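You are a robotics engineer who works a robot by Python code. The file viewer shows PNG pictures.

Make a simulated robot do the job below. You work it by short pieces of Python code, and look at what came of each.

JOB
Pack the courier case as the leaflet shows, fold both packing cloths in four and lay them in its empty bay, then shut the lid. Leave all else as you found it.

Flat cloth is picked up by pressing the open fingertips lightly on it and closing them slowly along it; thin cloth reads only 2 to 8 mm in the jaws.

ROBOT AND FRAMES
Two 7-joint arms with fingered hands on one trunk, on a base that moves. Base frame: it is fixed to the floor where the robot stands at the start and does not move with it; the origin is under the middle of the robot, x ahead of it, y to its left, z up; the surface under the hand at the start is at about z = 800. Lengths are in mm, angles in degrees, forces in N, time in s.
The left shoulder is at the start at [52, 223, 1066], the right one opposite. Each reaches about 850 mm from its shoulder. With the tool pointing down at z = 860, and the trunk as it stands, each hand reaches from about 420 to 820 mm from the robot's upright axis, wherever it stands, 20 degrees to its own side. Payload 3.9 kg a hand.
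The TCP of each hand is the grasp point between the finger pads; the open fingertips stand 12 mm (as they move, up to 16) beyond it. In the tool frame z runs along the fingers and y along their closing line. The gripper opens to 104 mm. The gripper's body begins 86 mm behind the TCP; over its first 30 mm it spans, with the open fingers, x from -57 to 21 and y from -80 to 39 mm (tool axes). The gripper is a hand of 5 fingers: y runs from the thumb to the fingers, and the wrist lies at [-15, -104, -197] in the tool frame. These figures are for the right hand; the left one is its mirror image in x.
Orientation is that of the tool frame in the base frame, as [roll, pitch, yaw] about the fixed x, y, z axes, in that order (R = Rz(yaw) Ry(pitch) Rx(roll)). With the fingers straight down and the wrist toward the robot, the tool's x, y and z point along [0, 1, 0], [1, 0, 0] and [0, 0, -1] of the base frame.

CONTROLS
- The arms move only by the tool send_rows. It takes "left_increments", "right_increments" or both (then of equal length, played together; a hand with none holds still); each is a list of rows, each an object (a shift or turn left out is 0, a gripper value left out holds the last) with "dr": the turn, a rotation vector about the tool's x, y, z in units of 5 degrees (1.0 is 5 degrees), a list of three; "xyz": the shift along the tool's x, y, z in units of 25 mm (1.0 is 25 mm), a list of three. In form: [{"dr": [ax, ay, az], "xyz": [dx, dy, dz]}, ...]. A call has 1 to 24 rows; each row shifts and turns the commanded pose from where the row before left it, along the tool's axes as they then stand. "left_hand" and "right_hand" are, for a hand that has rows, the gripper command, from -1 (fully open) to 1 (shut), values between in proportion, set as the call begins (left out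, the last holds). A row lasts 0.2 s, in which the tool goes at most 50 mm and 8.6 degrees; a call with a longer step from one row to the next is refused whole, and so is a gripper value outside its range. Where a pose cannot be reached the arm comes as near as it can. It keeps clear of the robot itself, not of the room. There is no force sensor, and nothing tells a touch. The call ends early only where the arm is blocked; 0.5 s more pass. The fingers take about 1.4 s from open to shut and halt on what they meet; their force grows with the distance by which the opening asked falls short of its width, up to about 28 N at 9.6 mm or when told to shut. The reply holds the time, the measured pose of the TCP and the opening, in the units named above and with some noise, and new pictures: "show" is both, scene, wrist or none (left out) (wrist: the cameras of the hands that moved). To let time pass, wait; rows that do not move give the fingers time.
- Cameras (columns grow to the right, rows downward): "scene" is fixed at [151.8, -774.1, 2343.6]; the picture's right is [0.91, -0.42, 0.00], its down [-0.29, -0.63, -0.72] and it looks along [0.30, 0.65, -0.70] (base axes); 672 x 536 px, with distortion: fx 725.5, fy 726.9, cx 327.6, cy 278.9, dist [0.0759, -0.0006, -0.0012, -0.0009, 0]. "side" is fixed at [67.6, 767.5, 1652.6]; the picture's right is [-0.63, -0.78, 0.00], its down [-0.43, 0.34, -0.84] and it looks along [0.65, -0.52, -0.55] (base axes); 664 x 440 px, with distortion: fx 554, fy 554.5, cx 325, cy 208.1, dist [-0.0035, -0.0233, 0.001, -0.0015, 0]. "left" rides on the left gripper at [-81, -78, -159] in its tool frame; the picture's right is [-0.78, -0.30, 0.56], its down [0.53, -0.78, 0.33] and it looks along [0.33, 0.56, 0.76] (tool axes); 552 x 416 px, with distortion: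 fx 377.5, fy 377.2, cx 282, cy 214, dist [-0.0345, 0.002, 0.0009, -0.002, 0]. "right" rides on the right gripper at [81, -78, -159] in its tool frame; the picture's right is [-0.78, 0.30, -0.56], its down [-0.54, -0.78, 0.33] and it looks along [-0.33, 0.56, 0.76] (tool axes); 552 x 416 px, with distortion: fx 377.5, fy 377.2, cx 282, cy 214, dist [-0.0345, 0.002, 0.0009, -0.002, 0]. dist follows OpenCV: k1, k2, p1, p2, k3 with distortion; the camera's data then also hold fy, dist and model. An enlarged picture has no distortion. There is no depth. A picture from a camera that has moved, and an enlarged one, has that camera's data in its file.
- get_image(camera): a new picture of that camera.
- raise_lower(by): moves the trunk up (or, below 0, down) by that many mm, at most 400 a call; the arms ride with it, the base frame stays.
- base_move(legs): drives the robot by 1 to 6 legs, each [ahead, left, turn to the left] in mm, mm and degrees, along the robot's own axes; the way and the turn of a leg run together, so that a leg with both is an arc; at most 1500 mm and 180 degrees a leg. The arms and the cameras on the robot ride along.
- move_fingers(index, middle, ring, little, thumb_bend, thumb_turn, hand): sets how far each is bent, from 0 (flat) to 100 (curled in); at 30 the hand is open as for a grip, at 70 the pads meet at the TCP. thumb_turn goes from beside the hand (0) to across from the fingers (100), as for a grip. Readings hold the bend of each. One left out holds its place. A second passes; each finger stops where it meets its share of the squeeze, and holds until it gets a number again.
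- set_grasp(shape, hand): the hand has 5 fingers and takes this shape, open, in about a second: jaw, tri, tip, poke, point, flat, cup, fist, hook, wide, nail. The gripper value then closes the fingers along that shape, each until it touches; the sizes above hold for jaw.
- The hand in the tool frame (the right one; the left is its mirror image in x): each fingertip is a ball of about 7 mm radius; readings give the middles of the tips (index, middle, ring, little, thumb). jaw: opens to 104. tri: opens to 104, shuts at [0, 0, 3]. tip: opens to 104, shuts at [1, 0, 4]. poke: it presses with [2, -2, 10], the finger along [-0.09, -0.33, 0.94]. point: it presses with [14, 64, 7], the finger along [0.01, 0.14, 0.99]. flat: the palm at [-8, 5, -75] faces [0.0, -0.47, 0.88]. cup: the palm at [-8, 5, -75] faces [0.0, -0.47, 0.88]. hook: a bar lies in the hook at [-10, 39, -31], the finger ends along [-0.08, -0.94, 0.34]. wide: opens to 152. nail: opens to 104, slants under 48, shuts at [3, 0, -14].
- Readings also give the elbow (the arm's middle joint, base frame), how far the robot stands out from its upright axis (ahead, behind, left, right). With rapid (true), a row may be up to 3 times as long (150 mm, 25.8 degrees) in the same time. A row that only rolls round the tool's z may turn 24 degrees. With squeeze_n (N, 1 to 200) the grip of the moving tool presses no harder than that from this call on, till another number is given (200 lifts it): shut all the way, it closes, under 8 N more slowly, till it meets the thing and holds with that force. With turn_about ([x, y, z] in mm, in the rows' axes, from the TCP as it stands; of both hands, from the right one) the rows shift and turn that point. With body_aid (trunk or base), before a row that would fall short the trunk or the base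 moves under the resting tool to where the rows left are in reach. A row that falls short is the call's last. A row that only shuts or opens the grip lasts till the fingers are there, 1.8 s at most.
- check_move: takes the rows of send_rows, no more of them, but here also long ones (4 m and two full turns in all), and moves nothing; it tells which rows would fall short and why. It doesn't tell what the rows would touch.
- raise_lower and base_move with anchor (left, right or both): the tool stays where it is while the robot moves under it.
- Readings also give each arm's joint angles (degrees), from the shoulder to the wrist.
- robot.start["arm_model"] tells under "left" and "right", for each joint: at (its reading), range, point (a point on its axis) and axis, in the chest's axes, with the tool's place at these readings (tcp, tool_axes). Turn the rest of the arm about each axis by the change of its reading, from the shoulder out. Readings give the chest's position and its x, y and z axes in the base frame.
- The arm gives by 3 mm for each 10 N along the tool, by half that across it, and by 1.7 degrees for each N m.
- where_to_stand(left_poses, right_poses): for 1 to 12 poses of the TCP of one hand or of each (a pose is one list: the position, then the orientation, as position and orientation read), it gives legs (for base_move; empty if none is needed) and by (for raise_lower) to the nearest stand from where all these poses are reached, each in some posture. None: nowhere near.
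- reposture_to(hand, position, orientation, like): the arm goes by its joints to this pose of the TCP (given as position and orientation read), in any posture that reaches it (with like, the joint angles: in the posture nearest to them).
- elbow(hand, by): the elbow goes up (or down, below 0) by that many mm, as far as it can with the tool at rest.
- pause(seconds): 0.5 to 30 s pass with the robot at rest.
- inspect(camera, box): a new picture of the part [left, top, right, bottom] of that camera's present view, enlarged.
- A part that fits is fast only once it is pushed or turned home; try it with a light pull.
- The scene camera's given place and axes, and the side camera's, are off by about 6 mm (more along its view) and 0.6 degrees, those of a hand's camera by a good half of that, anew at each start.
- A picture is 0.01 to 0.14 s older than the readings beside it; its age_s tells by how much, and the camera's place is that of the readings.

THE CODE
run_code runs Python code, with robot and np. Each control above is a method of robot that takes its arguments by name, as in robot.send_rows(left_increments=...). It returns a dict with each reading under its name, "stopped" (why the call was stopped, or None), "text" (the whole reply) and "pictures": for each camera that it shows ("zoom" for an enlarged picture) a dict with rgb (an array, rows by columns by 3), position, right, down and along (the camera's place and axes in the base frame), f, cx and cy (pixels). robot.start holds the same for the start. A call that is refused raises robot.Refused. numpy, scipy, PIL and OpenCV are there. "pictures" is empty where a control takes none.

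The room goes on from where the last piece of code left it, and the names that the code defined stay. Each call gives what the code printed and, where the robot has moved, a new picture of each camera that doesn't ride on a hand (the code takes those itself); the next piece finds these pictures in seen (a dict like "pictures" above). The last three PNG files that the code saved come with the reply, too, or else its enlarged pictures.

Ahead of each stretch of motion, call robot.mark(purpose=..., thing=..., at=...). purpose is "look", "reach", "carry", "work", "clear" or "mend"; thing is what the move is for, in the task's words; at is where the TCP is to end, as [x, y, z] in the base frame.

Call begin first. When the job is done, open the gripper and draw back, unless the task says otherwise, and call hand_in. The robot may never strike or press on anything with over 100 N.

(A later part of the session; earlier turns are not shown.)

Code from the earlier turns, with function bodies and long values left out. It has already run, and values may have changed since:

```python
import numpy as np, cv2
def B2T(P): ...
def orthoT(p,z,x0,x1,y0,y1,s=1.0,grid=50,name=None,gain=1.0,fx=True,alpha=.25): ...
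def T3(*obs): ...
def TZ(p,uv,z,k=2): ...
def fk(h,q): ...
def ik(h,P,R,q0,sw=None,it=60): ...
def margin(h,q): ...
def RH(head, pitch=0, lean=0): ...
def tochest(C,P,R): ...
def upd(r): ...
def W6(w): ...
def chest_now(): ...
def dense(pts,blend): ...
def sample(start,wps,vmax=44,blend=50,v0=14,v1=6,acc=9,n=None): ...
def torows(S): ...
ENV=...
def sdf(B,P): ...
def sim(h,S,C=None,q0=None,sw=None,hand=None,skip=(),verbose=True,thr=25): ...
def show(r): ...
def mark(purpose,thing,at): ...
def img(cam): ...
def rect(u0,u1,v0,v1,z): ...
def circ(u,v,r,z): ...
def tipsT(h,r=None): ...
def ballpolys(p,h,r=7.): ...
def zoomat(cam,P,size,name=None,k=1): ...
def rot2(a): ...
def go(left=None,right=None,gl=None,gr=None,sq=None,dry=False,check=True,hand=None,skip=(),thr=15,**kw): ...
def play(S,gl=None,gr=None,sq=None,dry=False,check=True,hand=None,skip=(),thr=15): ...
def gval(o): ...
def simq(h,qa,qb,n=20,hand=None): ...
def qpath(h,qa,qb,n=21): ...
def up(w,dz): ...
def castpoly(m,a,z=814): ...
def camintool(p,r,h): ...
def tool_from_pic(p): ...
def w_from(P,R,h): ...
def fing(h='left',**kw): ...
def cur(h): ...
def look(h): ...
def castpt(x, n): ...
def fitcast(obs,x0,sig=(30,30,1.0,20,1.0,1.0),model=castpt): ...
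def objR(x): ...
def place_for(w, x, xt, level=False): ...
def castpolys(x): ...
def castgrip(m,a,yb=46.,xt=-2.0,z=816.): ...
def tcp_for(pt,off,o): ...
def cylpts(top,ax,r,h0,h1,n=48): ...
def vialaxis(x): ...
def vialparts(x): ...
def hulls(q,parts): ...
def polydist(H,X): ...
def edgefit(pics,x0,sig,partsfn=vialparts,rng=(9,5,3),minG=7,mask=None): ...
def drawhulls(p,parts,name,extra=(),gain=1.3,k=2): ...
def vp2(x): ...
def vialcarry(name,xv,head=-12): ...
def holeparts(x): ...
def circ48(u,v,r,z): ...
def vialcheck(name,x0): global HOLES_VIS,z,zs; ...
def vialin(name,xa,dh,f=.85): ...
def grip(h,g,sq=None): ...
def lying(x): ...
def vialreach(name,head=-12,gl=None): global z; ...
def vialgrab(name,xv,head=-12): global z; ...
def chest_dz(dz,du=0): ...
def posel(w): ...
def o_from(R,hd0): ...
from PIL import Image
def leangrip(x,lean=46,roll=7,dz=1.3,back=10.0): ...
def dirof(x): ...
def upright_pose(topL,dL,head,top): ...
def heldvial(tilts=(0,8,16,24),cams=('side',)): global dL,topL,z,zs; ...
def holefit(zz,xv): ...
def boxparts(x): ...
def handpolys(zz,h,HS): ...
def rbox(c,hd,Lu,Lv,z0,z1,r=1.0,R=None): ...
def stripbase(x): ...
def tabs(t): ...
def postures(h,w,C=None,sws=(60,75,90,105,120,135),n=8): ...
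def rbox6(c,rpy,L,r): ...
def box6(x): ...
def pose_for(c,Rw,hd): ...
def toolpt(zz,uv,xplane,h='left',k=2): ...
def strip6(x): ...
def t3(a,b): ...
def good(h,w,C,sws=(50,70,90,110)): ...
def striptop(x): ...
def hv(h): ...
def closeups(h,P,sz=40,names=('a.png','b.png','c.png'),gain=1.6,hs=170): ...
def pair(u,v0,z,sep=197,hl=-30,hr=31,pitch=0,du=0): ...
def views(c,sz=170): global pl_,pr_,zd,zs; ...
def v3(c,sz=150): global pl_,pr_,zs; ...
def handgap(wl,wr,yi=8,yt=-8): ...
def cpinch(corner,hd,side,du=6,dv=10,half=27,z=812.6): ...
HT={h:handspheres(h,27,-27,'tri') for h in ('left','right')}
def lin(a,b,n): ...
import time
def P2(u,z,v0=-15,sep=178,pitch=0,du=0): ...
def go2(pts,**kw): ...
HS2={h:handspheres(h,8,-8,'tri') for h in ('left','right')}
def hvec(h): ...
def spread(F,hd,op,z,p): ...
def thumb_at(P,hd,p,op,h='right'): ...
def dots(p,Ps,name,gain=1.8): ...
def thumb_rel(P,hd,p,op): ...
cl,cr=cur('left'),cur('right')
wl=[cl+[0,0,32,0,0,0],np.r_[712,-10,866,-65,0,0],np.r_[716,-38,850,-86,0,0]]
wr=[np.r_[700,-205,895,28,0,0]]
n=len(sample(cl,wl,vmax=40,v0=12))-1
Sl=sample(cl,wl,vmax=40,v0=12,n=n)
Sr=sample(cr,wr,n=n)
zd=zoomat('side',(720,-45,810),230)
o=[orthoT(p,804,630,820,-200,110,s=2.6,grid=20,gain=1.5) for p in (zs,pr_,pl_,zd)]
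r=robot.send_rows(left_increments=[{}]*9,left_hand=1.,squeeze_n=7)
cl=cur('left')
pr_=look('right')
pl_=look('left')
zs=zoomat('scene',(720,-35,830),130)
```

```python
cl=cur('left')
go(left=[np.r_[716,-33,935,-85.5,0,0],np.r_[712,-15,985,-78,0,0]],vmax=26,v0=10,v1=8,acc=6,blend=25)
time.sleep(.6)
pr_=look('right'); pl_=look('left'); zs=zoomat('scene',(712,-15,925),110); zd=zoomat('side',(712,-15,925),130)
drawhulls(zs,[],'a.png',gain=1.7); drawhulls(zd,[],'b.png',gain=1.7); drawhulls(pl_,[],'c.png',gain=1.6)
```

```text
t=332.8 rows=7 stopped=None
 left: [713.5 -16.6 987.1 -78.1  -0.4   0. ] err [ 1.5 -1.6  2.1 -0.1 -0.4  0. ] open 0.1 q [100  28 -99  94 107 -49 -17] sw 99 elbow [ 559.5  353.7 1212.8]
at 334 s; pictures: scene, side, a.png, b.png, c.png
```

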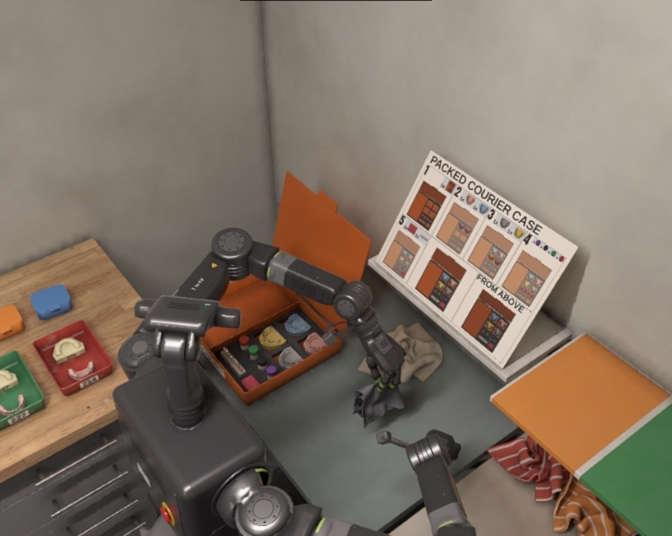

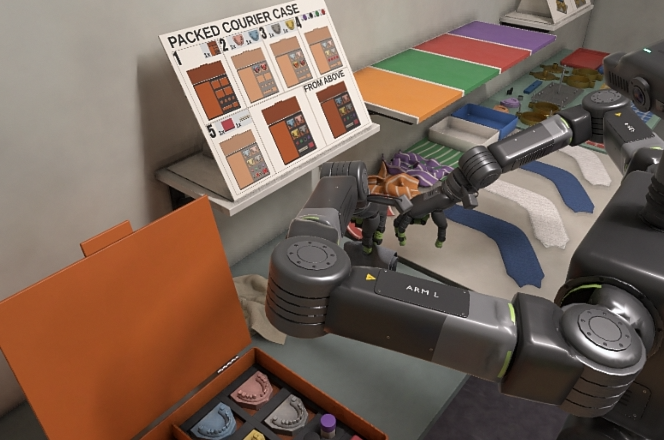

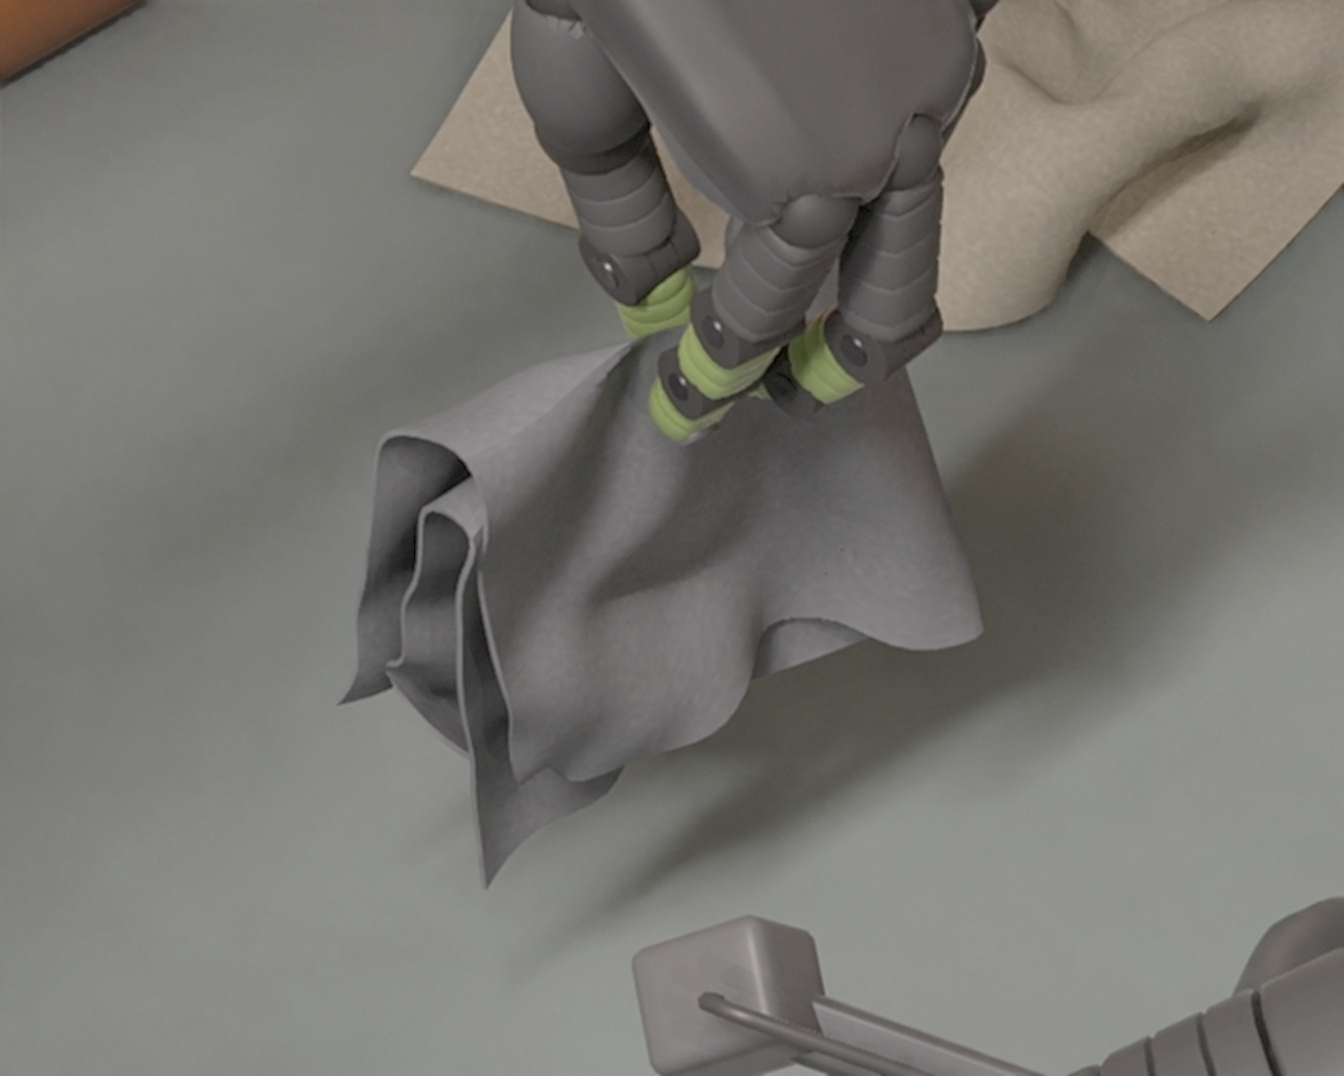

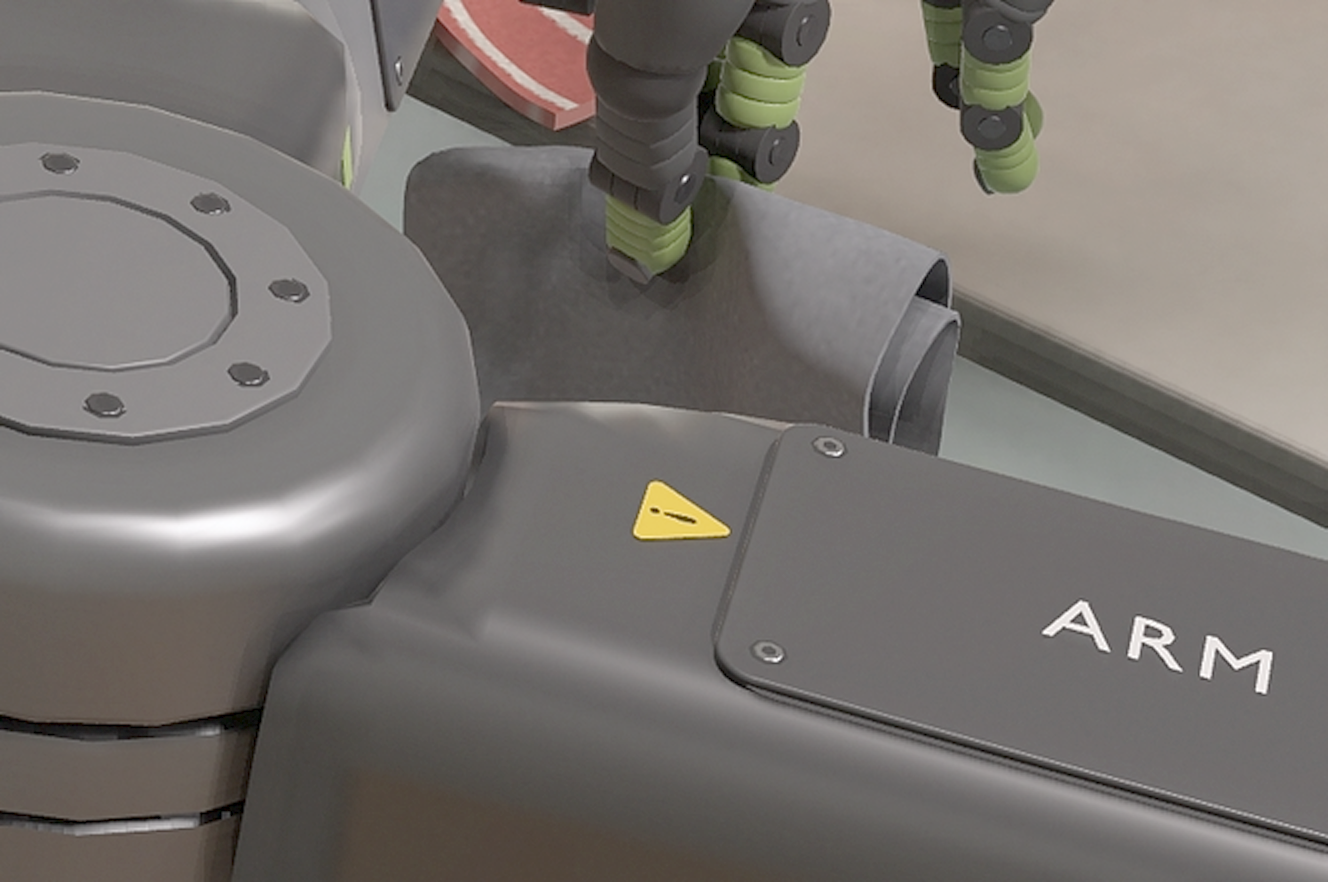

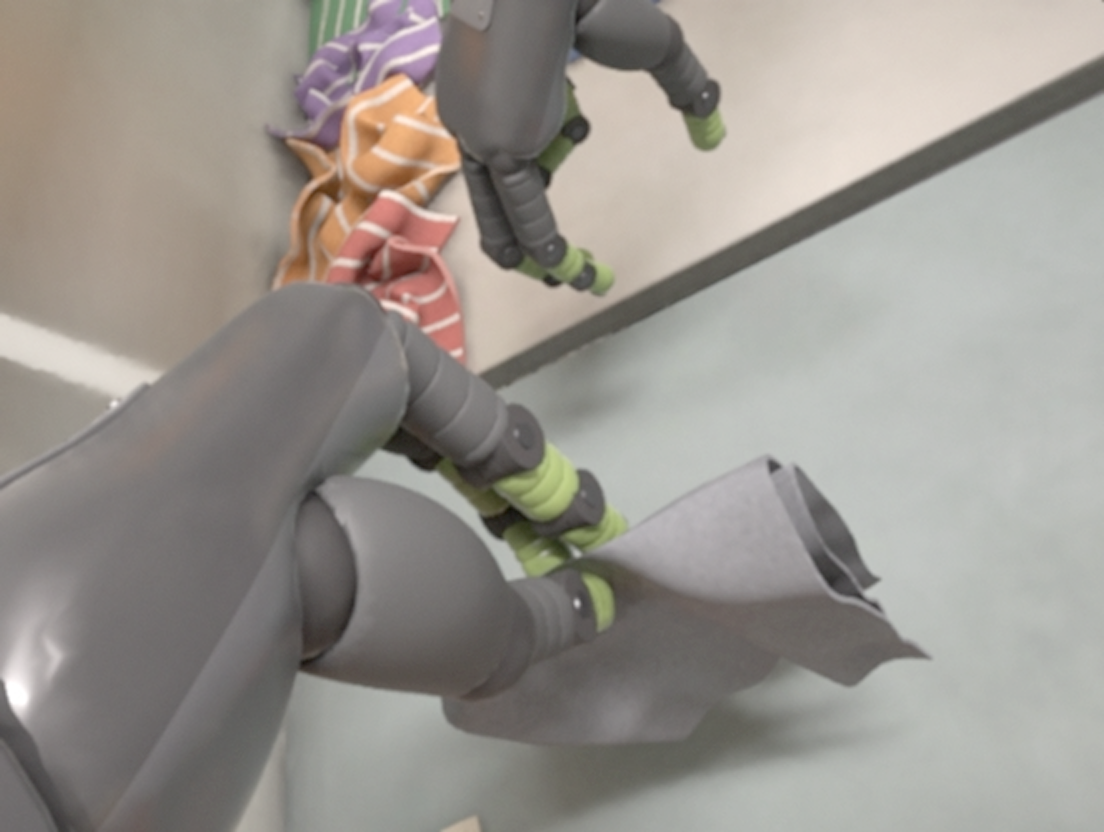

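```python
cl=cur('left'); R=RH(*cl[3:])
for n,a,b in [('TL corner',(338,705),(930,657)),('LR corner',(487,888),(878,580)),('crest hem',(470,470),(768,458)),('LL dogear',(388,668),(880,610))]:
    P,e=T3((zs,a,2),(pl_,b,2)); print(n,P,(P-cl[:3])@R,e)
for z in (870,885,900): print('spine thumb side',(TZ(pl_,(450,722),z)-cl[:3])@R,'finger side',(TZ(zs,(982,635),z)-cl[:3])@R)
P,e=T3((zd,(415,160),2),(zs,(880,320),2)); print('spine top',(P-cl[:3])@R,e)
print({k:ENV[k] for k in ('cfront','cback','cleft','cdiv','lid','bench','trays','wallL')})
wl=[np.r_[700,150,1000,-45,0,0],np.r_[690,380,1000,-8,0,0],np.r_[735,525,985,0,0,0],np.r_[768,525,935,0,8,0],np.r_[745,525,895,0,15,0],np.r_[715,525,855,0,24,0],np.r_[688,525,826,0,30,0]]
S=sample(cl,wl,vmax=44)
Q=sim('left',S,hand=HS2['left'],thr=30); print(np.round(Q[::3]).astype(int))
```

```text
TL corner [650.5  13.6 893.5] [-54.8 -41.3  93.1] [[0.5, -0.2], [0.4, 0.1]]
LR corner [662.8 -20.  859.5] [-49.7  -5.8 126.9] [[1.3, -0.5], [0.8, 0.1]]
crest hem [ 653.9  -18.2 1000.2] [-58.1  -9.9 -13.8] [[-0.5, 0.3], [-0.5, 0.0]]
LL dogear [654.7   1.7 916.3] [-53.2 -28.9  70.2] [[4.0, -1.5], [3.1, 0.4]]
spine thumb side [144.8  23.1 116.2] finger side [ 56.6  35.1 116.2]
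spine thumb side [132.5  17.5 101.2] finger side [ 47.2  40.8 101.1]
spine thumb side [120.2  11.9  86.3] finger side [37.8 46.6 86.1]
spine top [55.9  8.8 23.5] [[15.8, 15.1], [13.3, -18.5]]
{'cfront': (array([492.8, 424. , 827.5]), array([[1., 0., 0.],
       [0., 1., 0.],
       [0., 0., 1.]]), array([  2.2, 186. ,  27.5])), 'cback': (array([795. , 424. , 827.5]), array([[1., 0., 0.],
       [0., 1., 0.],
       [0., 0., 1.]]), array([  2. , 186. ,  27.5])), 'cleft': (array([644. , 608. , 827.5]), array([[1., 0., 0.],
       [0., 1., 0.],
       [0., 0., 1.]]), array([153. ,   2. ,  27.5])), 'cdiv': (array([644. , 441.2, 818. ]), array([[1., 0., 0.],
       [0., 1., 0.],
       [0., 0., 1.]]), array([149. ,   1.8,  18. ])), 'lid': (array([ 846.3,  424. , 1009. ]), array([[ 0.3,  0. ,  1. ],
       [ 0. ,  1. ,  0. ],
       [ 1. ,  0. , -0.3]]), array([155. , 185. ,   2.5])), 'bench': (array([-242. ,  538. ,  889.5]), array([[1., 0., 0.],
       [0., 1., 0.],
       [0., 0., 1.]]), array([658. , 184. ,  21.5])), 'trays': (array([-315. ,  553.5,  935.5]), array([[1., 0., 0.],
       [0., 1., 0.],
       [0., 0., 1.]]), array([585. , 168.5,  24.5])), 'wallL': (array([ 150.,  811., 1250.]), array([[1., 0., 0.],
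       [0., 1., 0.],
       [0., 0., 1.]]), array([1050.,   89., 1250.]))}
left n=20 margin(-10, 'j3', 11) fails[] q_end [-31  74   5  93 -90  -4 163] {'table/index': (18.8, 20), 'table/thumb': (12.1, 20), 'table/middle': (18.3, 20), 'bench/wrist': (29.9, 20), 'bench/fore': (22.8, 20), 'cfront/wrist': (29.7, 20), 'cleft/curled': (28.3, 20)}
[[ 100   29  -99   94  107  -49  -18]
 [ 103   42 -101  106   97  -47   -1]
 [ 113   61 -111  116   87  -48   18]
 [ 136   75 -136  117   84  -48   24]
 [ 154   79 -157  103   88  -47   17]
 [ 106   81 -115   84   90  -34    4]
 [ -24   79    2   93   43   -4   36]]
at 334 s; pictures: none, as the robot has not moved
```

```python
C0=chest_now(); print(C0[0], B2T(C0[0]))
def clear(h,q,w,C,hand,skip=('table',)):
    P,R=W6(np.array(w,float)); HS_,N=hand
    pts=fk(h,q)[2]@C[1].T+C[0]; Sh,E,Wr=pts[1],pts[3],pts[5]
    X=np.vstack([np.c_[HS_[:,:3]@R.T+P,HS_[:,3]],[np.r_[E+(Wr-E)*t,46] for t in (.2,.4,.6,.8)],[np.r_[E,68]],[np.r_[Sh+(E-Sh)*t,56] for t in (.3,.6)]]); NN=N+['fore']*4+['elbow']+['upper']*2
    best=(999,)
    for n,B in ENV.items():
        if n in skip: continue
        d=sdf(B,X[:,:3])-X[:,3]; j=d.argmin(); best=min(best,(round(float(d[j])),n,NN[j]))
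    return best
```

```text
[ 227.1   -8.7 1173.7] [ 220.3  -55.7 1173.7]
at 334 s; pictures: none, as the robot has not moved
```

```python
def scan(keys,C,sws,h='left',hand=None):
    for sw in sws:
        q=np.array([80,60,-70,100,70,-50,10.]); row=[]
        for w in keys:
            P,R=W6(np.array(w,float)); q2,e=ik(h,*tochest(C,P,R),q,sw)
            if e>5e-3: row.append('  fail'); continue
            q=q2; m=margin(h,q); row.append(f"m{m.min():.0f}(j{m.argmin()+1}) q2={q[1]:.0f} q6={q[5]:.0f} {clear(h,q,w,C,hand or HS2[h],skip=('table','cleft','cdiv','cback','lid','cfront','foam'))}")
        print(' sw',sw,' | '.join(row))
keys=[[765,525,940,0,0,0],[720,525,865,0,15,0],[688,525,826,0,28,0]]
for name,C in (('now',C0),('top',chest_dz(0))):
    print(name); scan(keys,C,(30,45,60,75,90))
keys=[[650,525,940,0,0,0],[590,525,865,0,5,0],[548,525,822,0,10,0]]
for name,C in (('now',C0),('top',chest_dz(0))):
    print(name,'near'); scan(keys,C,(30,45,60,75,90))
```

```text
now
 sw 30 m31(j6) q2=46 q6=-84 (20, 'bench', 'elbow') | m50(j6) q2=38 q6=-65 (-54, 'bench', 'elbow') | m51(j4) q2=30 q6=-49 (-84, 'bench', 'elbow')
 sw 45 m38(j6) q2=55 q6=-77 (50, 'bench', 'elbow') | m53(j4) q2=48 q6=-55 (-54, 'trays', 'elbow') | m51(j4) q2=38 q6=-38 (-83, 'trays', 'elbow')
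 sw 60 m47(j6) q2=64 q6=-68 (77, 'trays', 'elbow') | m53(j4) q2=57 q6=-46 (-27, 'trays', 'elbow') | m49(j1) q2=48 q6=-27 (-62, 'trays', 'elbow')
 sw 75 m56(j6) q2=72 q6=-59 (108, 'trays', 'elbow') | m53(j4) q2=68 q6=-35 (22, 'trays', 'elbow') | m43(j1) q2=58 q6=-16 (-16, 'trays', 'elbow')
 sw 90 m64(j3) q2=77 q6=-49 (122, 'wallL', 'wrist') | m53(j4) q2=78 q6=-25 (74, 'trays', 'elbow') | m38(j1) q2=68 q6=-5 (23, 'bench', 'fore')
top
 sw 30 m39(j6) q2=41 q6=-76 (65, 'bench', 'elbow') | m56(j2) q2=33 q6=-56 (-30, 'trays', 'elbow') | m49(j2) q2=26 q6=-42 (-53, 'trays', 'elbow')
 sw 45 m46(j6) q2=50 q6=-69 (84, 'trays', 'elbow') | m62(j4) q2=42 q6=-47 (-18, 'trays', 'elbow') | m58(j1) q2=35 q6=-32 (-48, 'trays', 'elbow')
 sw 60 m54(j6) q2=58 q6=-61 (104, 'trays', 'elbow') | m62(j4) q2=52 q6=-38 (16, 'trays', 'elbow') | m54(j1) q2=44 q6=-22 (-16, 'trays', 'elbow')
 sw 75 m62(j6) q2=66 q6=-53 (122, 'wallL', 'wrist') | m62(j4) q2=61 q6=-29 (58, 'trays', 'elbow') | m52(j1) q2=53 q6=-12 (21, 'bench', 'fore')
 sw 90 m71(j4) q2=71 q6=-44 (122, 'wallL', 'wrist') | m62(j4) q2=70 q6=-19 (92, 'castblue', 'index') | m1(j5) q2=62 q6=-4 (30, 'bench', 'fore')
now near
 sw 30 m22(j6) q2=46 q6=-93 (-23, 'trays', 'elbow') | m33(j6) q2=34 q6=-82 (-68, 'bench', 'elbow') | m35(j4) q2=24 q6=-75 (-77, 'bench', 'elbow')
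 sw 45 m32(j6) q2=56 q6=-83 (-29, 'trays', 'elbow') | m36(j4) q2=42 q6=-72 (-78, 'trays', 'elbow') | m35(j4) q2=32 q6=-64 (-82, 'trays', 'elbow')
 sw 60 m43(j6) q2=65 q6=-72 (18, 'trays', 'elbow') | m36(j4) q2=51 q6=-61 (-29, 'trays', 'elbow') | m30(j1) q2=40 q6=-52 (-53, 'trays', 'elbow')
 sw 75 m40(j1) q2=75 q6=-61 (74, 'trays', 'elbow') | m24(j1) q2=60 q6=-49 (28, 'trays', 'elbow') | m19(j1) q2=49 q6=-40 (1, 'trays', 'elbow')
 sw 90 m36(j3) q2=97 q6=-49 (115, 'wallL', 'elbow') | m18(j3) q2=112 q6=-37 (86, 'trays', 'fore') | m11(j3) q2=123 q6=-28 (19, 'bench', 'wrist')
top near
 sw 30 m30(j6) q2=39 q6=-85 (-18, 'trays', 'elbow') | m41(j6) q2=28 q6=-74 (-63, 'trays', 'elbow') | m43(j2) q2=20 q6=-67 (-41, 'trays', 'fore')
 sw 45 m39(j6) q2=49 q6=-76 (8, 'trays', 'elbow') | m44(j4) q2=37 q6=-64 (-32, 'trays', 'elbow') | m43(j1) q2=28 q6=-57 (-48, 'trays', 'elbow')
 sw 60 m47(j4) q2=59 q6=-66 (52, 'trays', 'elbow') | m41(j1) q2=46 q6=-54 (11, 'trays', 'elbow') | m35(j1) q2=37 q6=-46 (-10, 'trays', 'elbow')
 sw 75 m47(j4) q2=69 q6=-55 (104, 'trays', 'elbow') | m33(j1) q2=56 q6=-43 (61, 'trays', 'elbow') | m27(j1) q2=46 q6=-35 (19, 'bench', 'wrist')
 sw 90 m40(j1) q2=79 q6=-44 (116, 'wallL', 'elbow') | m23(j1) q2=66 q6=-32 (91, 'bench', 'wrist') | m19(j1) q2=56 q6=-23 (19, 'bench', 'wrist')
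at 334 s; pictures: none, as the robot has not moved
```

```python
cl=cur('left')
wl=[np.r_[715,150,1005,-40,0,0],np.r_[725,380,1005,0,0,0],np.r_[748,522,985,3,0,0],np.r_[760,524,945,3,0,0]]
lay=[np.r_[748,524,915,3,3,0],np.r_[720,524,870,3,9,0],np.r_[690,524,826,3,14,0]]
S=sample(cl,wl+lay,vmax=44)
for sw in ((99,80),(90,88)):
    Q=sim('left',S,hand=HS2['left'],thr=40,sw=sw,skip=('table',)); print(np.round(Q[::2]).astype(int))
go(left=wl+lay,dry=True,hand=HS2,skip=('table',))
```

```text
left n=20 margin(30, 'j4', 7) fails[] q_end [-16  67   8  94  62 -30   7] {'lid/middle': (32.6, 15), 'trays/elbow': (20.1, 20), 'cleft/curled': (30.0, 20), 'trays/fore': (37.4, 20)}
[[100  29 -99  94 107 -49 -18]
 [100  35 -97 100 100 -49  -7]
 [101  46 -97 108  90 -51   8]
 [102  57 -97 113  83 -54  22]
 [103  68 -97 114  78 -57  28]
 [104  75 -98 111  75 -60  33]
 [ 98  80 -93 102  76 -59  27]
 [ 84  80 -79  87  82 -56  11]
 [ 35  78 -36  87  74 -46   9]
 [ -8  72   1  93  65 -34   9]
 [-16  67   8  94  62 -30   7]]
left n=20 margin(30, 'j4', 7) fails[] q_end [-18  72   4  94  62 -25  13] {'lid/middle': (32.6, 15), 'cleft/curled': (30.0, 20)}
[[ 93  29 -89  94 100 -56 -16]
 [ 93  36 -89 100  95 -55  -6]
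 [ 94  46 -89 108  87 -56   8]
 [ 96  57 -89 113  81 -57  21]
 [ 98  68 -92 114  77 -59  28]
 [102  76 -96 111  75 -60  33]
 [104  80 -99 102  76 -58  27]
 [ 95  80 -93  87  84 -54  11]
 [ 46  80 -50  87  77 -43  10]
 [ -7  76  -3  93  66 -30  13]
 [-18  72   4  94  62 -25  13]]
left n=20 margin(8, 'j3', 12) fails[] q_end [-18  80  -3  94  57 -17  25] {}
every row is in reach
left fingertips at the last pose, as now bent (base frame): [[572.0, 648.0, 822.0], [570.0, 665.0, 823.0], [540.0, 675.0, 888.0], [535.0, 686.0, 893.0], [556.0, 656.0, 819.0]]
at 334 s; pictures: scene, side
```

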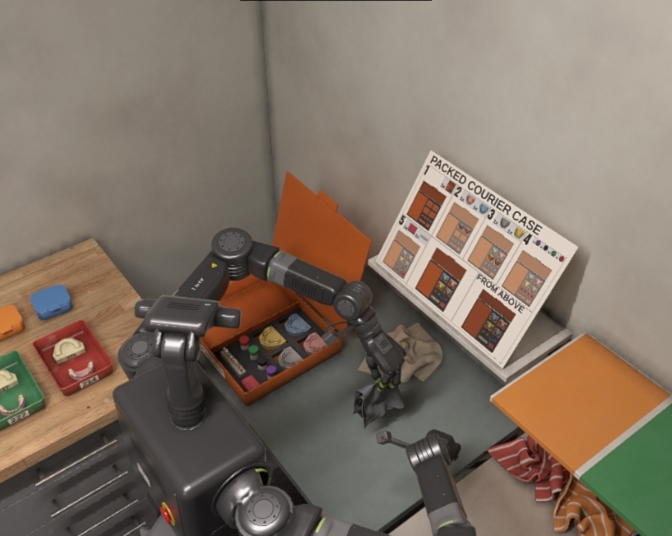

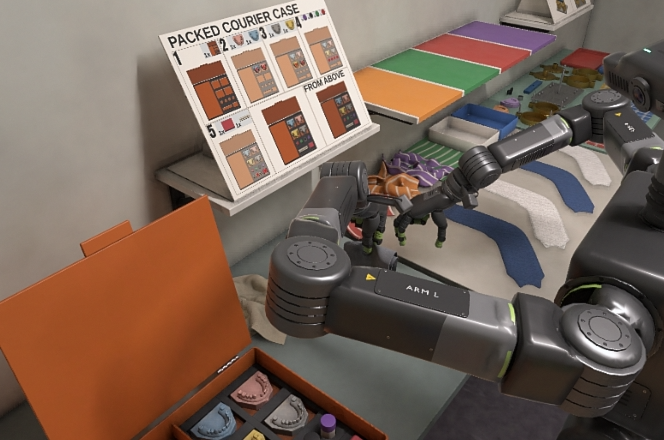

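```python
keys=[[540,525,990,10,-15,0],[518,525,930,10,-25,0],[570,525,880,10,-28,0],[622,525,838,10,-32,0]]
scan(keys,C0,(45,60,70,80,90))
wl=[np.r_[690,150,1005,-40,0,0],np.r_[620,380,1010,0,-8,0],np.r_[552,524,1000,10,-15,0],np.r_[535,525,945,10,-22,0]]
lay=[np.r_[518,525,928,10,-25,0],np.r_[570,525,885,10,-28,0],np.r_[622,525,838,10,-32,0]]
S=sample(cl,wl+lay,vmax=44,blend=30)
for sw in ((99,70),(85,75)):
    Q=sim('left',S,hand=HS2['left'],thr=40,sw=sw,skip=('table',)); print(np.round(Q[::2]).astype(int))
print(robot.check_move(left_increments=torows(S))['text'][:500])
```

```text
sw 45 m8(j6) q2=60 q6=-107 (-4, 'trays', 'elbow') | m4(j6) q2=55 q6=-111 (-31, 'trays', 'elbow') | m9(j6) q2=53 q6=-106 (-32, 'trays', 'elbow') | m14(j6) q2=51 q6=-101 (9, 'bench', 'elbow')
 sw 60 m20(j6) q2=68 q6=-95 (48, 'trays', 'elbow') | m15(j6) q2=64 q6=-100 (20, 'trays', 'elbow') | m19(j6) q2=63 q6=-96 (5, 'trays', 'elbow') | m22(j6) q2=61 q6=-93 (27, 'trays', 'elbow')
 sw 70 m16(j1) q2=71 q6=-87 (88, 'trays', 'elbow') | m23(j6) q2=69 q6=-92 (59, 'trays', 'elbow') | m26(j6) q2=70 q6=-89 (40, 'trays', 'elbow') | m28(j6) q2=67 q6=-87 (47, 'trays', 'elbow')
 sw 80 m33(j4) q2=107 q6=-78 (123, 'wallL', 'elbow') | m31(j3) q2=107 q6=-83 (89, 'bench', 'thumb') | m-18(j3) q2=103 q6=-82 (76, 'trays', 'elbow') | m-66(j3) q2=108 q6=-81 (74, 'trays', 'elbow')
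 sw 90 m33(j4) q2=108 q6=-70 (125, 'wallL', 'elbow') | m36(j4) q2=104 q6=-75 (89, 'bench', 'thumb') | m-10(j3) q2=96 q6=-74 (95, 'vred2', 'index') | m-89(j3) q2=103 q6=-75 (87, 'castyellow', 'index')
left n=22 margin(-51, 'j3', 22) fails[] q_end [ 205  113 -198   80   67  -87    8] {'cleft/curled': (19.6, 22), 'cleft/palm': (32.7, 22)}
[[ 100   29  -99   94  107  -49  -18]
 [  99   36  -96  101   99  -50   -6]
 [  99   47  -94  111   89  -52   10]
 [  99   59  -92  119   81  -57   24]
 [  99   71  -91  124   79  -63   31]
 [ 100   83  -90  125   79  -69   33]
 [ 102   92  -91  122   80  -74   32]
 [ 104  101  -92  116   84  -77   22]
 [ 119  105 -108  108   82  -82   14]
 [ 157  106 -151  100   75  -86   12]
 [ 194  109 -188   87   70  -87   10]
 [ 205  113 -198   80   67  -87    8]]
left n=22 margin(-4, 'j1', 15) fails[] q_end [ 28  69 -24  80  71 -84   9] {'cleft/curled': (19.6, 22), 'cleft/palm': (32.7, 22)}
[[ 89  29 -83  94  96 -59 -15]
 [ 88  35 -82 101  91 -60  -5]
 [ 87  46 -79 111  83 -61   9]
 [ 85  58 -76 119  77 -65  22]
 [ 81  70 -70 124  76 -70  29]
 [ 69  81 -56 125  77 -74  32]
 [-26  86  40 122  79 -77  31]
 [-67  79  81 116  83 -79  21]
 [-60  75  71 108  82 -83  14]
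 [-25  75  30 100  76 -85  12]
 [ 15  73 -11  87  72 -84  10]
 [ 28  69 -24  80  71 -84   9]]
every row is in reach
left fingertips at the last pose, as now bent (base frame): [[503.0, 634.0, 832.0], [499.0, 651.0, 830.0], [519.0, 678.0, 895.0], [516.0, 689.0, 900.0], [488.0, 641.0, 839.0]]
at 334 s; pictures: scene, side
```

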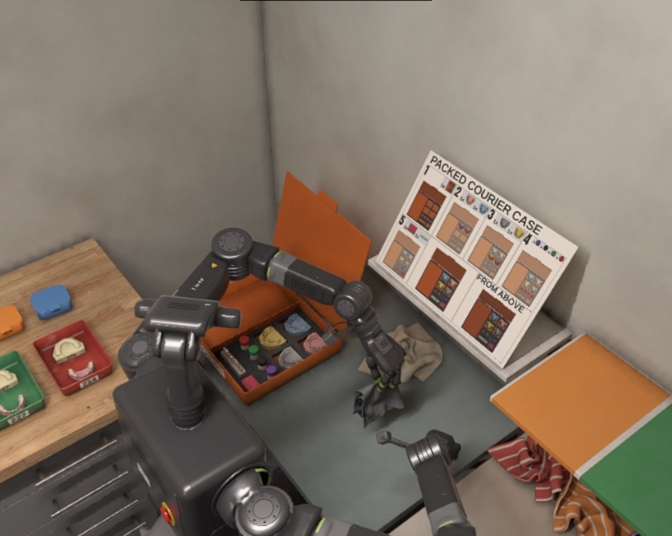

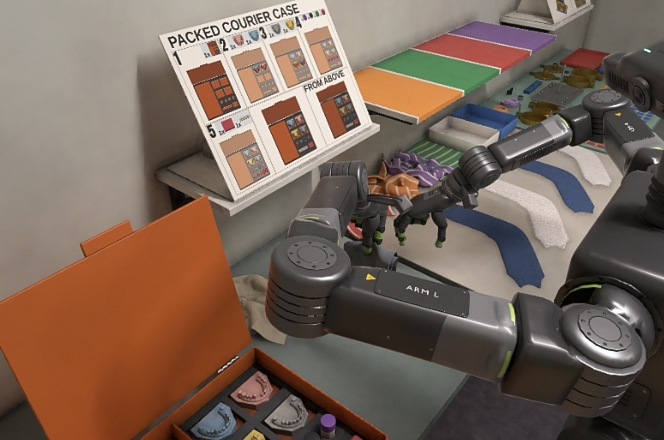

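```python
import inspect as _i
ps=img('scene'); pd=img('side')
drawhulls(ps,[],'a.png',gain=1.3); drawhulls(pd,[],'b.png',gain=1.3)
pl_=look('left'); pr_=look('right')
Image.fromarray((np.hstack([pl_['rgb'],pr_['rgb']])*1.35).clip(0,255).astype(np.uint8)).resize((1656,624)).save('c.png')
print(cur('left'),cur('right'))
```

```text
[712.8 -15.9 986.3 -78.1  -0.3  -0. ] [ 700.7 -206.   895.3   28.1   -0.2   -0.1]
at 334 s; pictures: a.png, b.png, c.png
```

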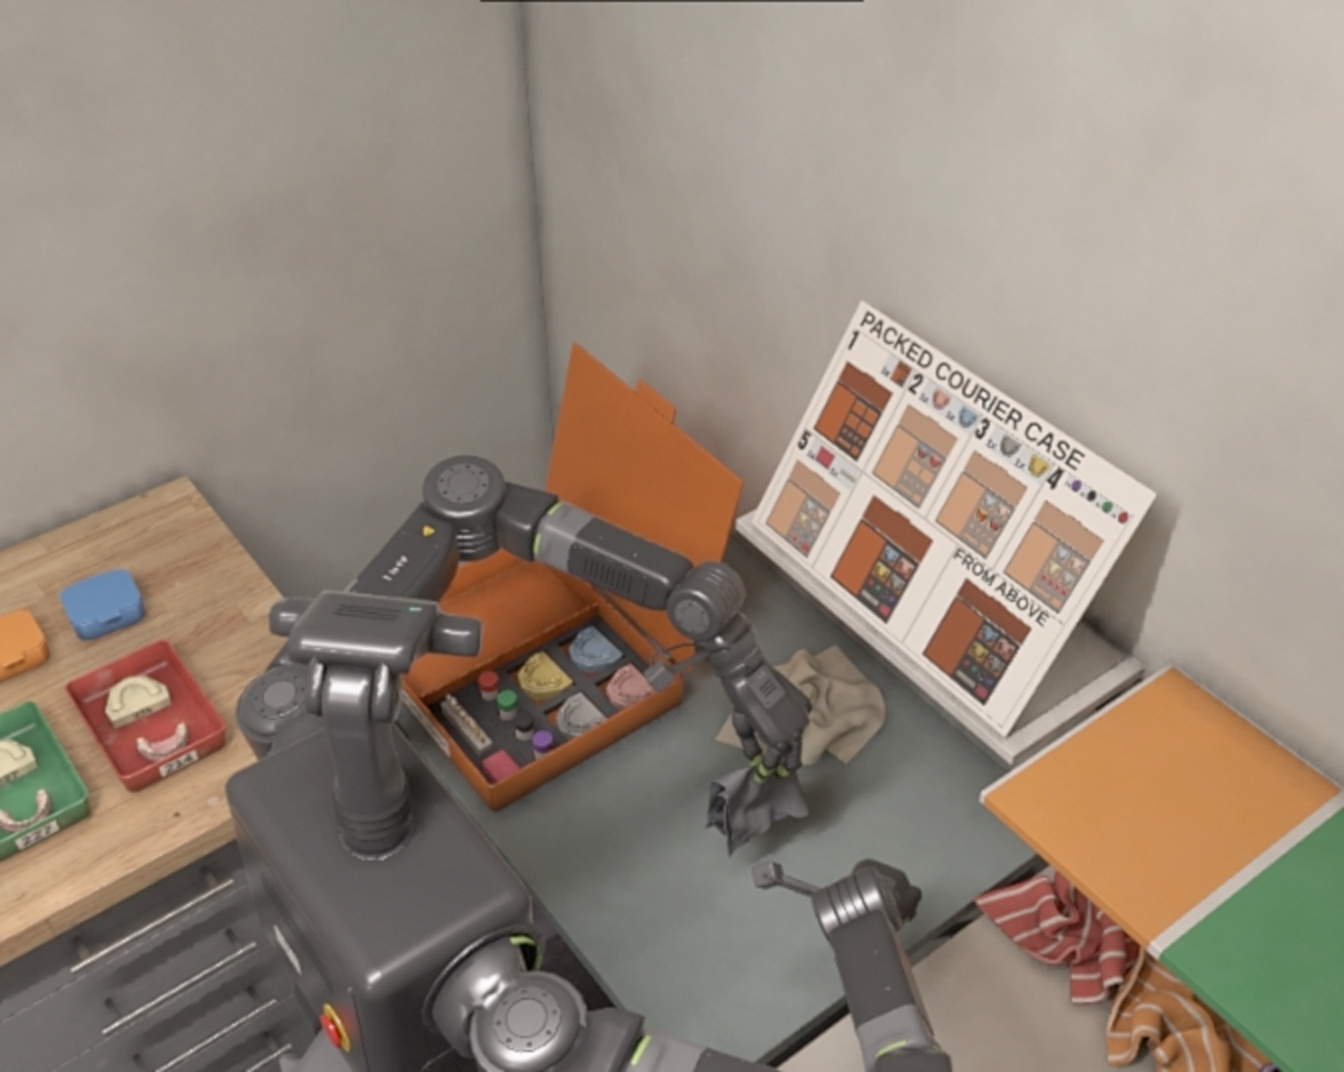

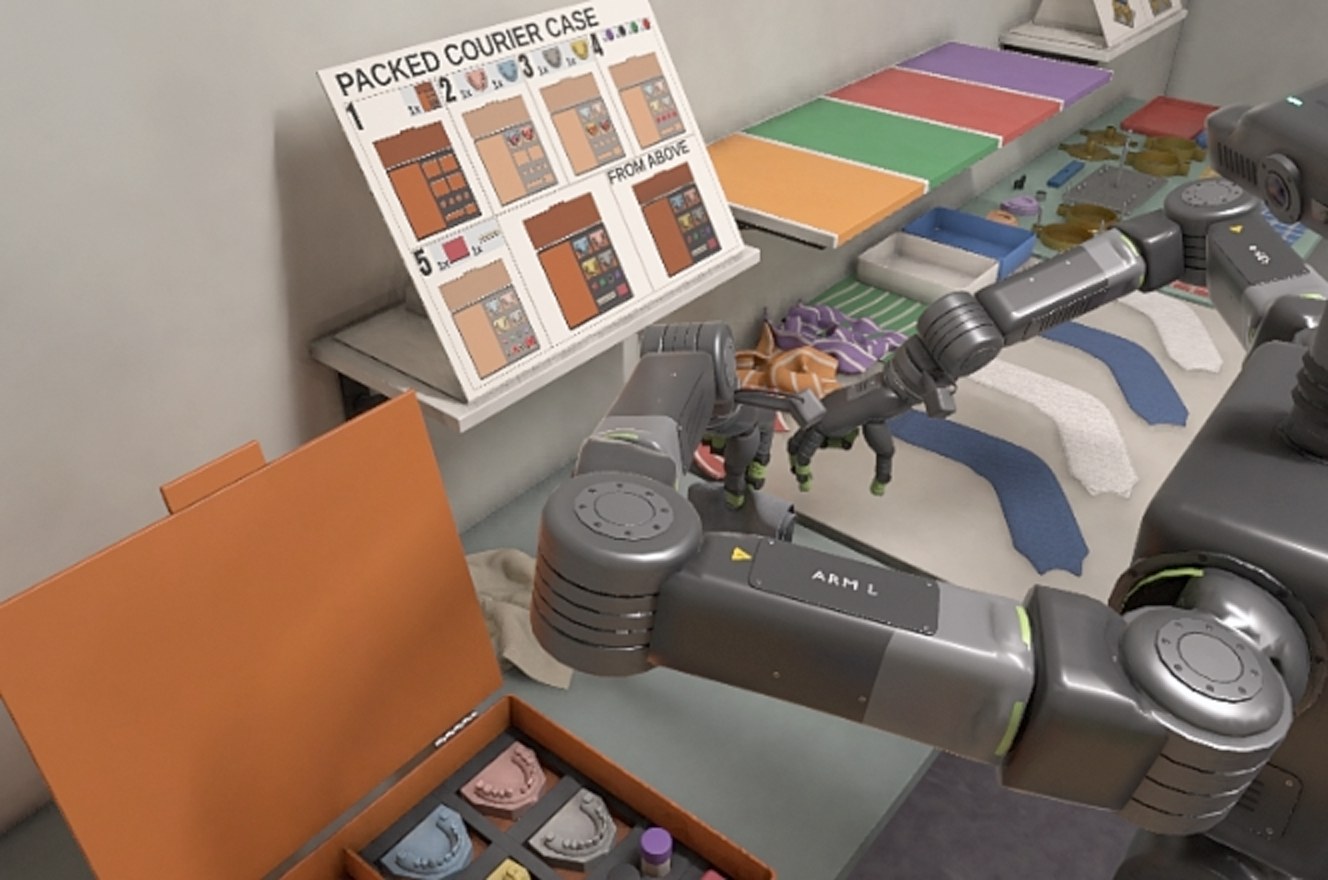

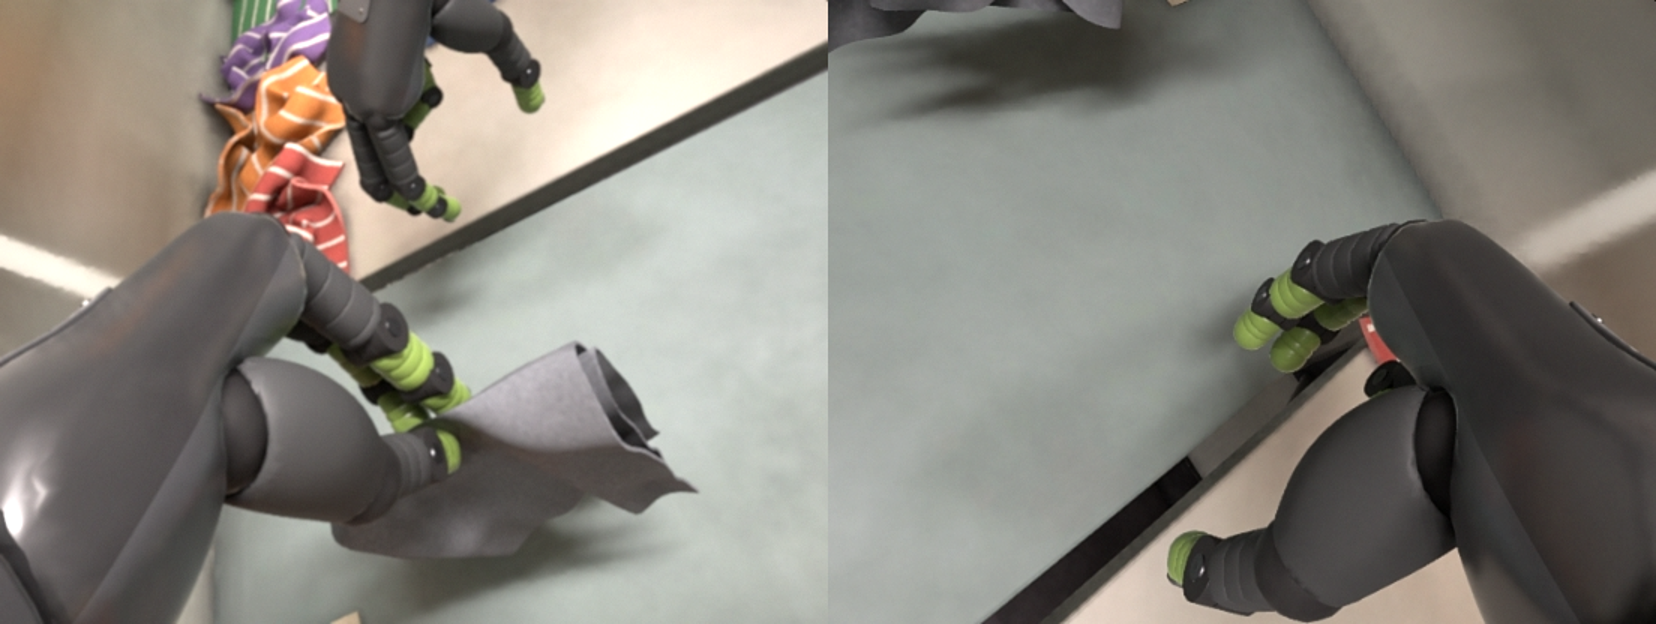

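```python
ENV['beige_cloth']=(np.array([910.,130,825]),np.eye(3),np.array([125.,100,22]))
path=[(712,60,1003,-60,0,0),(715,200,1005,-30,0,0),(718,400,1003,0,3,0),(720,524,992,10,8,0),(722,524,955,10,10,0)]
go(left=path,dry=True,hand={'left':HS2['left']},thr=40,vmax=36,v0=10,v1=6,acc=7)
S=sample(cur('left'),path,vmax=36,v0=10,v1=6,acc=7)
for sw in (99,90,80,70):
    Q=sim('left',S,sw=(99,sw),hand=HS2['left'],thr=40)
    print(np.round(Q[::4]).astype(int))
```

```text
left n=20 margin(-34, 'j3', 19) fails[] q_end [ 171   86 -180   99   69  -35   33] {}
every row is in reach
left fingertips at the last pose, as now bent (base frame): [[604.0, 655.0, 951.0], [600.0, 672.0, 951.0], [573.0, 680.0, 1018.0], [567.0, 690.0, 1023.0], [587.0, 662.0, 948.0]]
left n=20 margin(-34, 'j3', 19) fails[] q_end [ 171   86 -180   99   68  -35   33] {}
[[ 100   29  -99   94  107  -49  -18]
 [ 104   42 -101  106   96  -48    3]
 [ 112   59 -109  115   83  -50   26]
 [ 131   74 -130  114   78  -49   34]
 [ 164   81 -167  104   76  -43   32]
 [ 171   86 -180   99   68  -35   33]]
left n=20 margin(-36, 'j3', 19) fails[] q_end [ 179   93 -182   99   66  -42   28] {}
[[ 100   29  -99   94  107  -49  -18]
 [ 102   42  -98  106   95  -49    3]
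 [ 106   60 -102  115   82  -53   25]
 [ 117   76 -113  114   76  -53   32]
 [ 143   86 -142  104   73  -49   30]
 [ 179   93 -182   99   66  -42   28]]
left n=20 margin(28, 'j4', 9) fails[] q_end [  0  80   4  99  63 -49  24] {}
[[100  29 -99  94 107 -49 -18]
 [100  42 -96 106  94 -51   3]
 [100  60 -94 115  80 -56  25]
 [ 96  77 -90 114  74 -58  31]
 [ 45  86 -39 104  70 -55  27]
 [  0  80   4  99  63 -49  24]]
left n=20 margin(28, 'j4', 9) fails[] q_end [  3  73   8  99  60 -56  19] {}
[[100  29 -99  94 107 -49 -18]
 [ 98  42 -93 106  92 -53   3]
 [ 93  60 -86 115  79 -60  24]
 [ 76  76 -66 114  72 -63  29]
 [ 23  80 -12 104  67 -61  24]
 [  3  73   8  99  60 -56  19]]
at 334 s; pictures: scene, side
```

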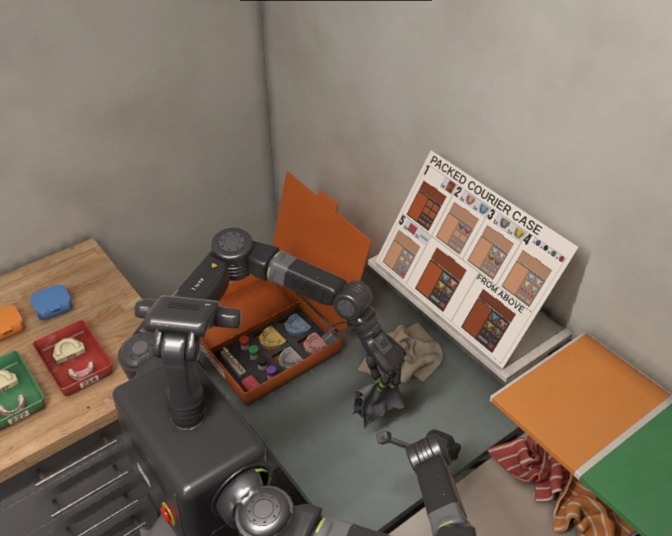

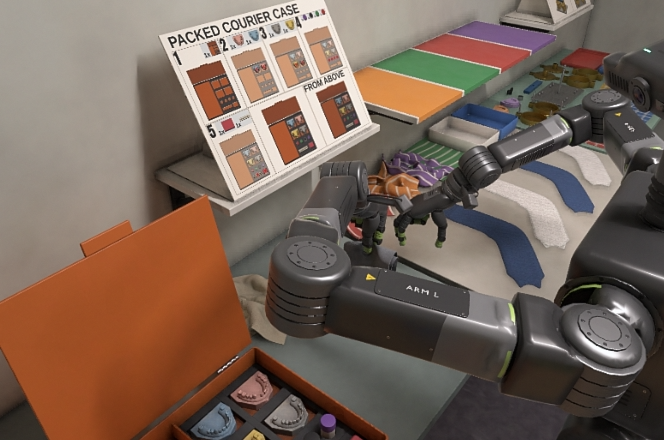

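```python
mark('carry','grey packing cloth, folded in four, into the bay',(690,524,826))
path=[(712,60,1003,-60,0,0),(715,200,1005,-30,0,0),(718,400,1003,0,3,0),(720,524,990,10,8,0)]
r=go(left=path,vmax=36,v0=10,v1=6,acc=7)
def v2(c,sz=170,g=1.5):
    global pl_,zs,zd
    pl_=look('left'); zs=zoomat('scene',c,sz); zd=zoomat('side',c,sz*1.45)
    drawhulls(pl_,[],'a.png',gain=g); drawhulls(zs,[],'b.png',gain=g); drawhulls(zd,[],'c.png',gain=g)
v2((700,524,900),200)
print(cur('left'))
```

```text
t=338.8 rows=20 stopped=None
 left: [719.1 526.6 990.   10.3   8.    0. ] err [-0.9  2.6  0.   0.3 -0.   0. ] open 0.1 q [ 111   90 -109   99   72  -48   26] sw 89 elbow [ 287.   545.7 1171.3]
[719.2 525.7 989.5  10.3   8.1  -0.1]
at 339 s; pictures: scene, side, a.png, b.png, c.png
```

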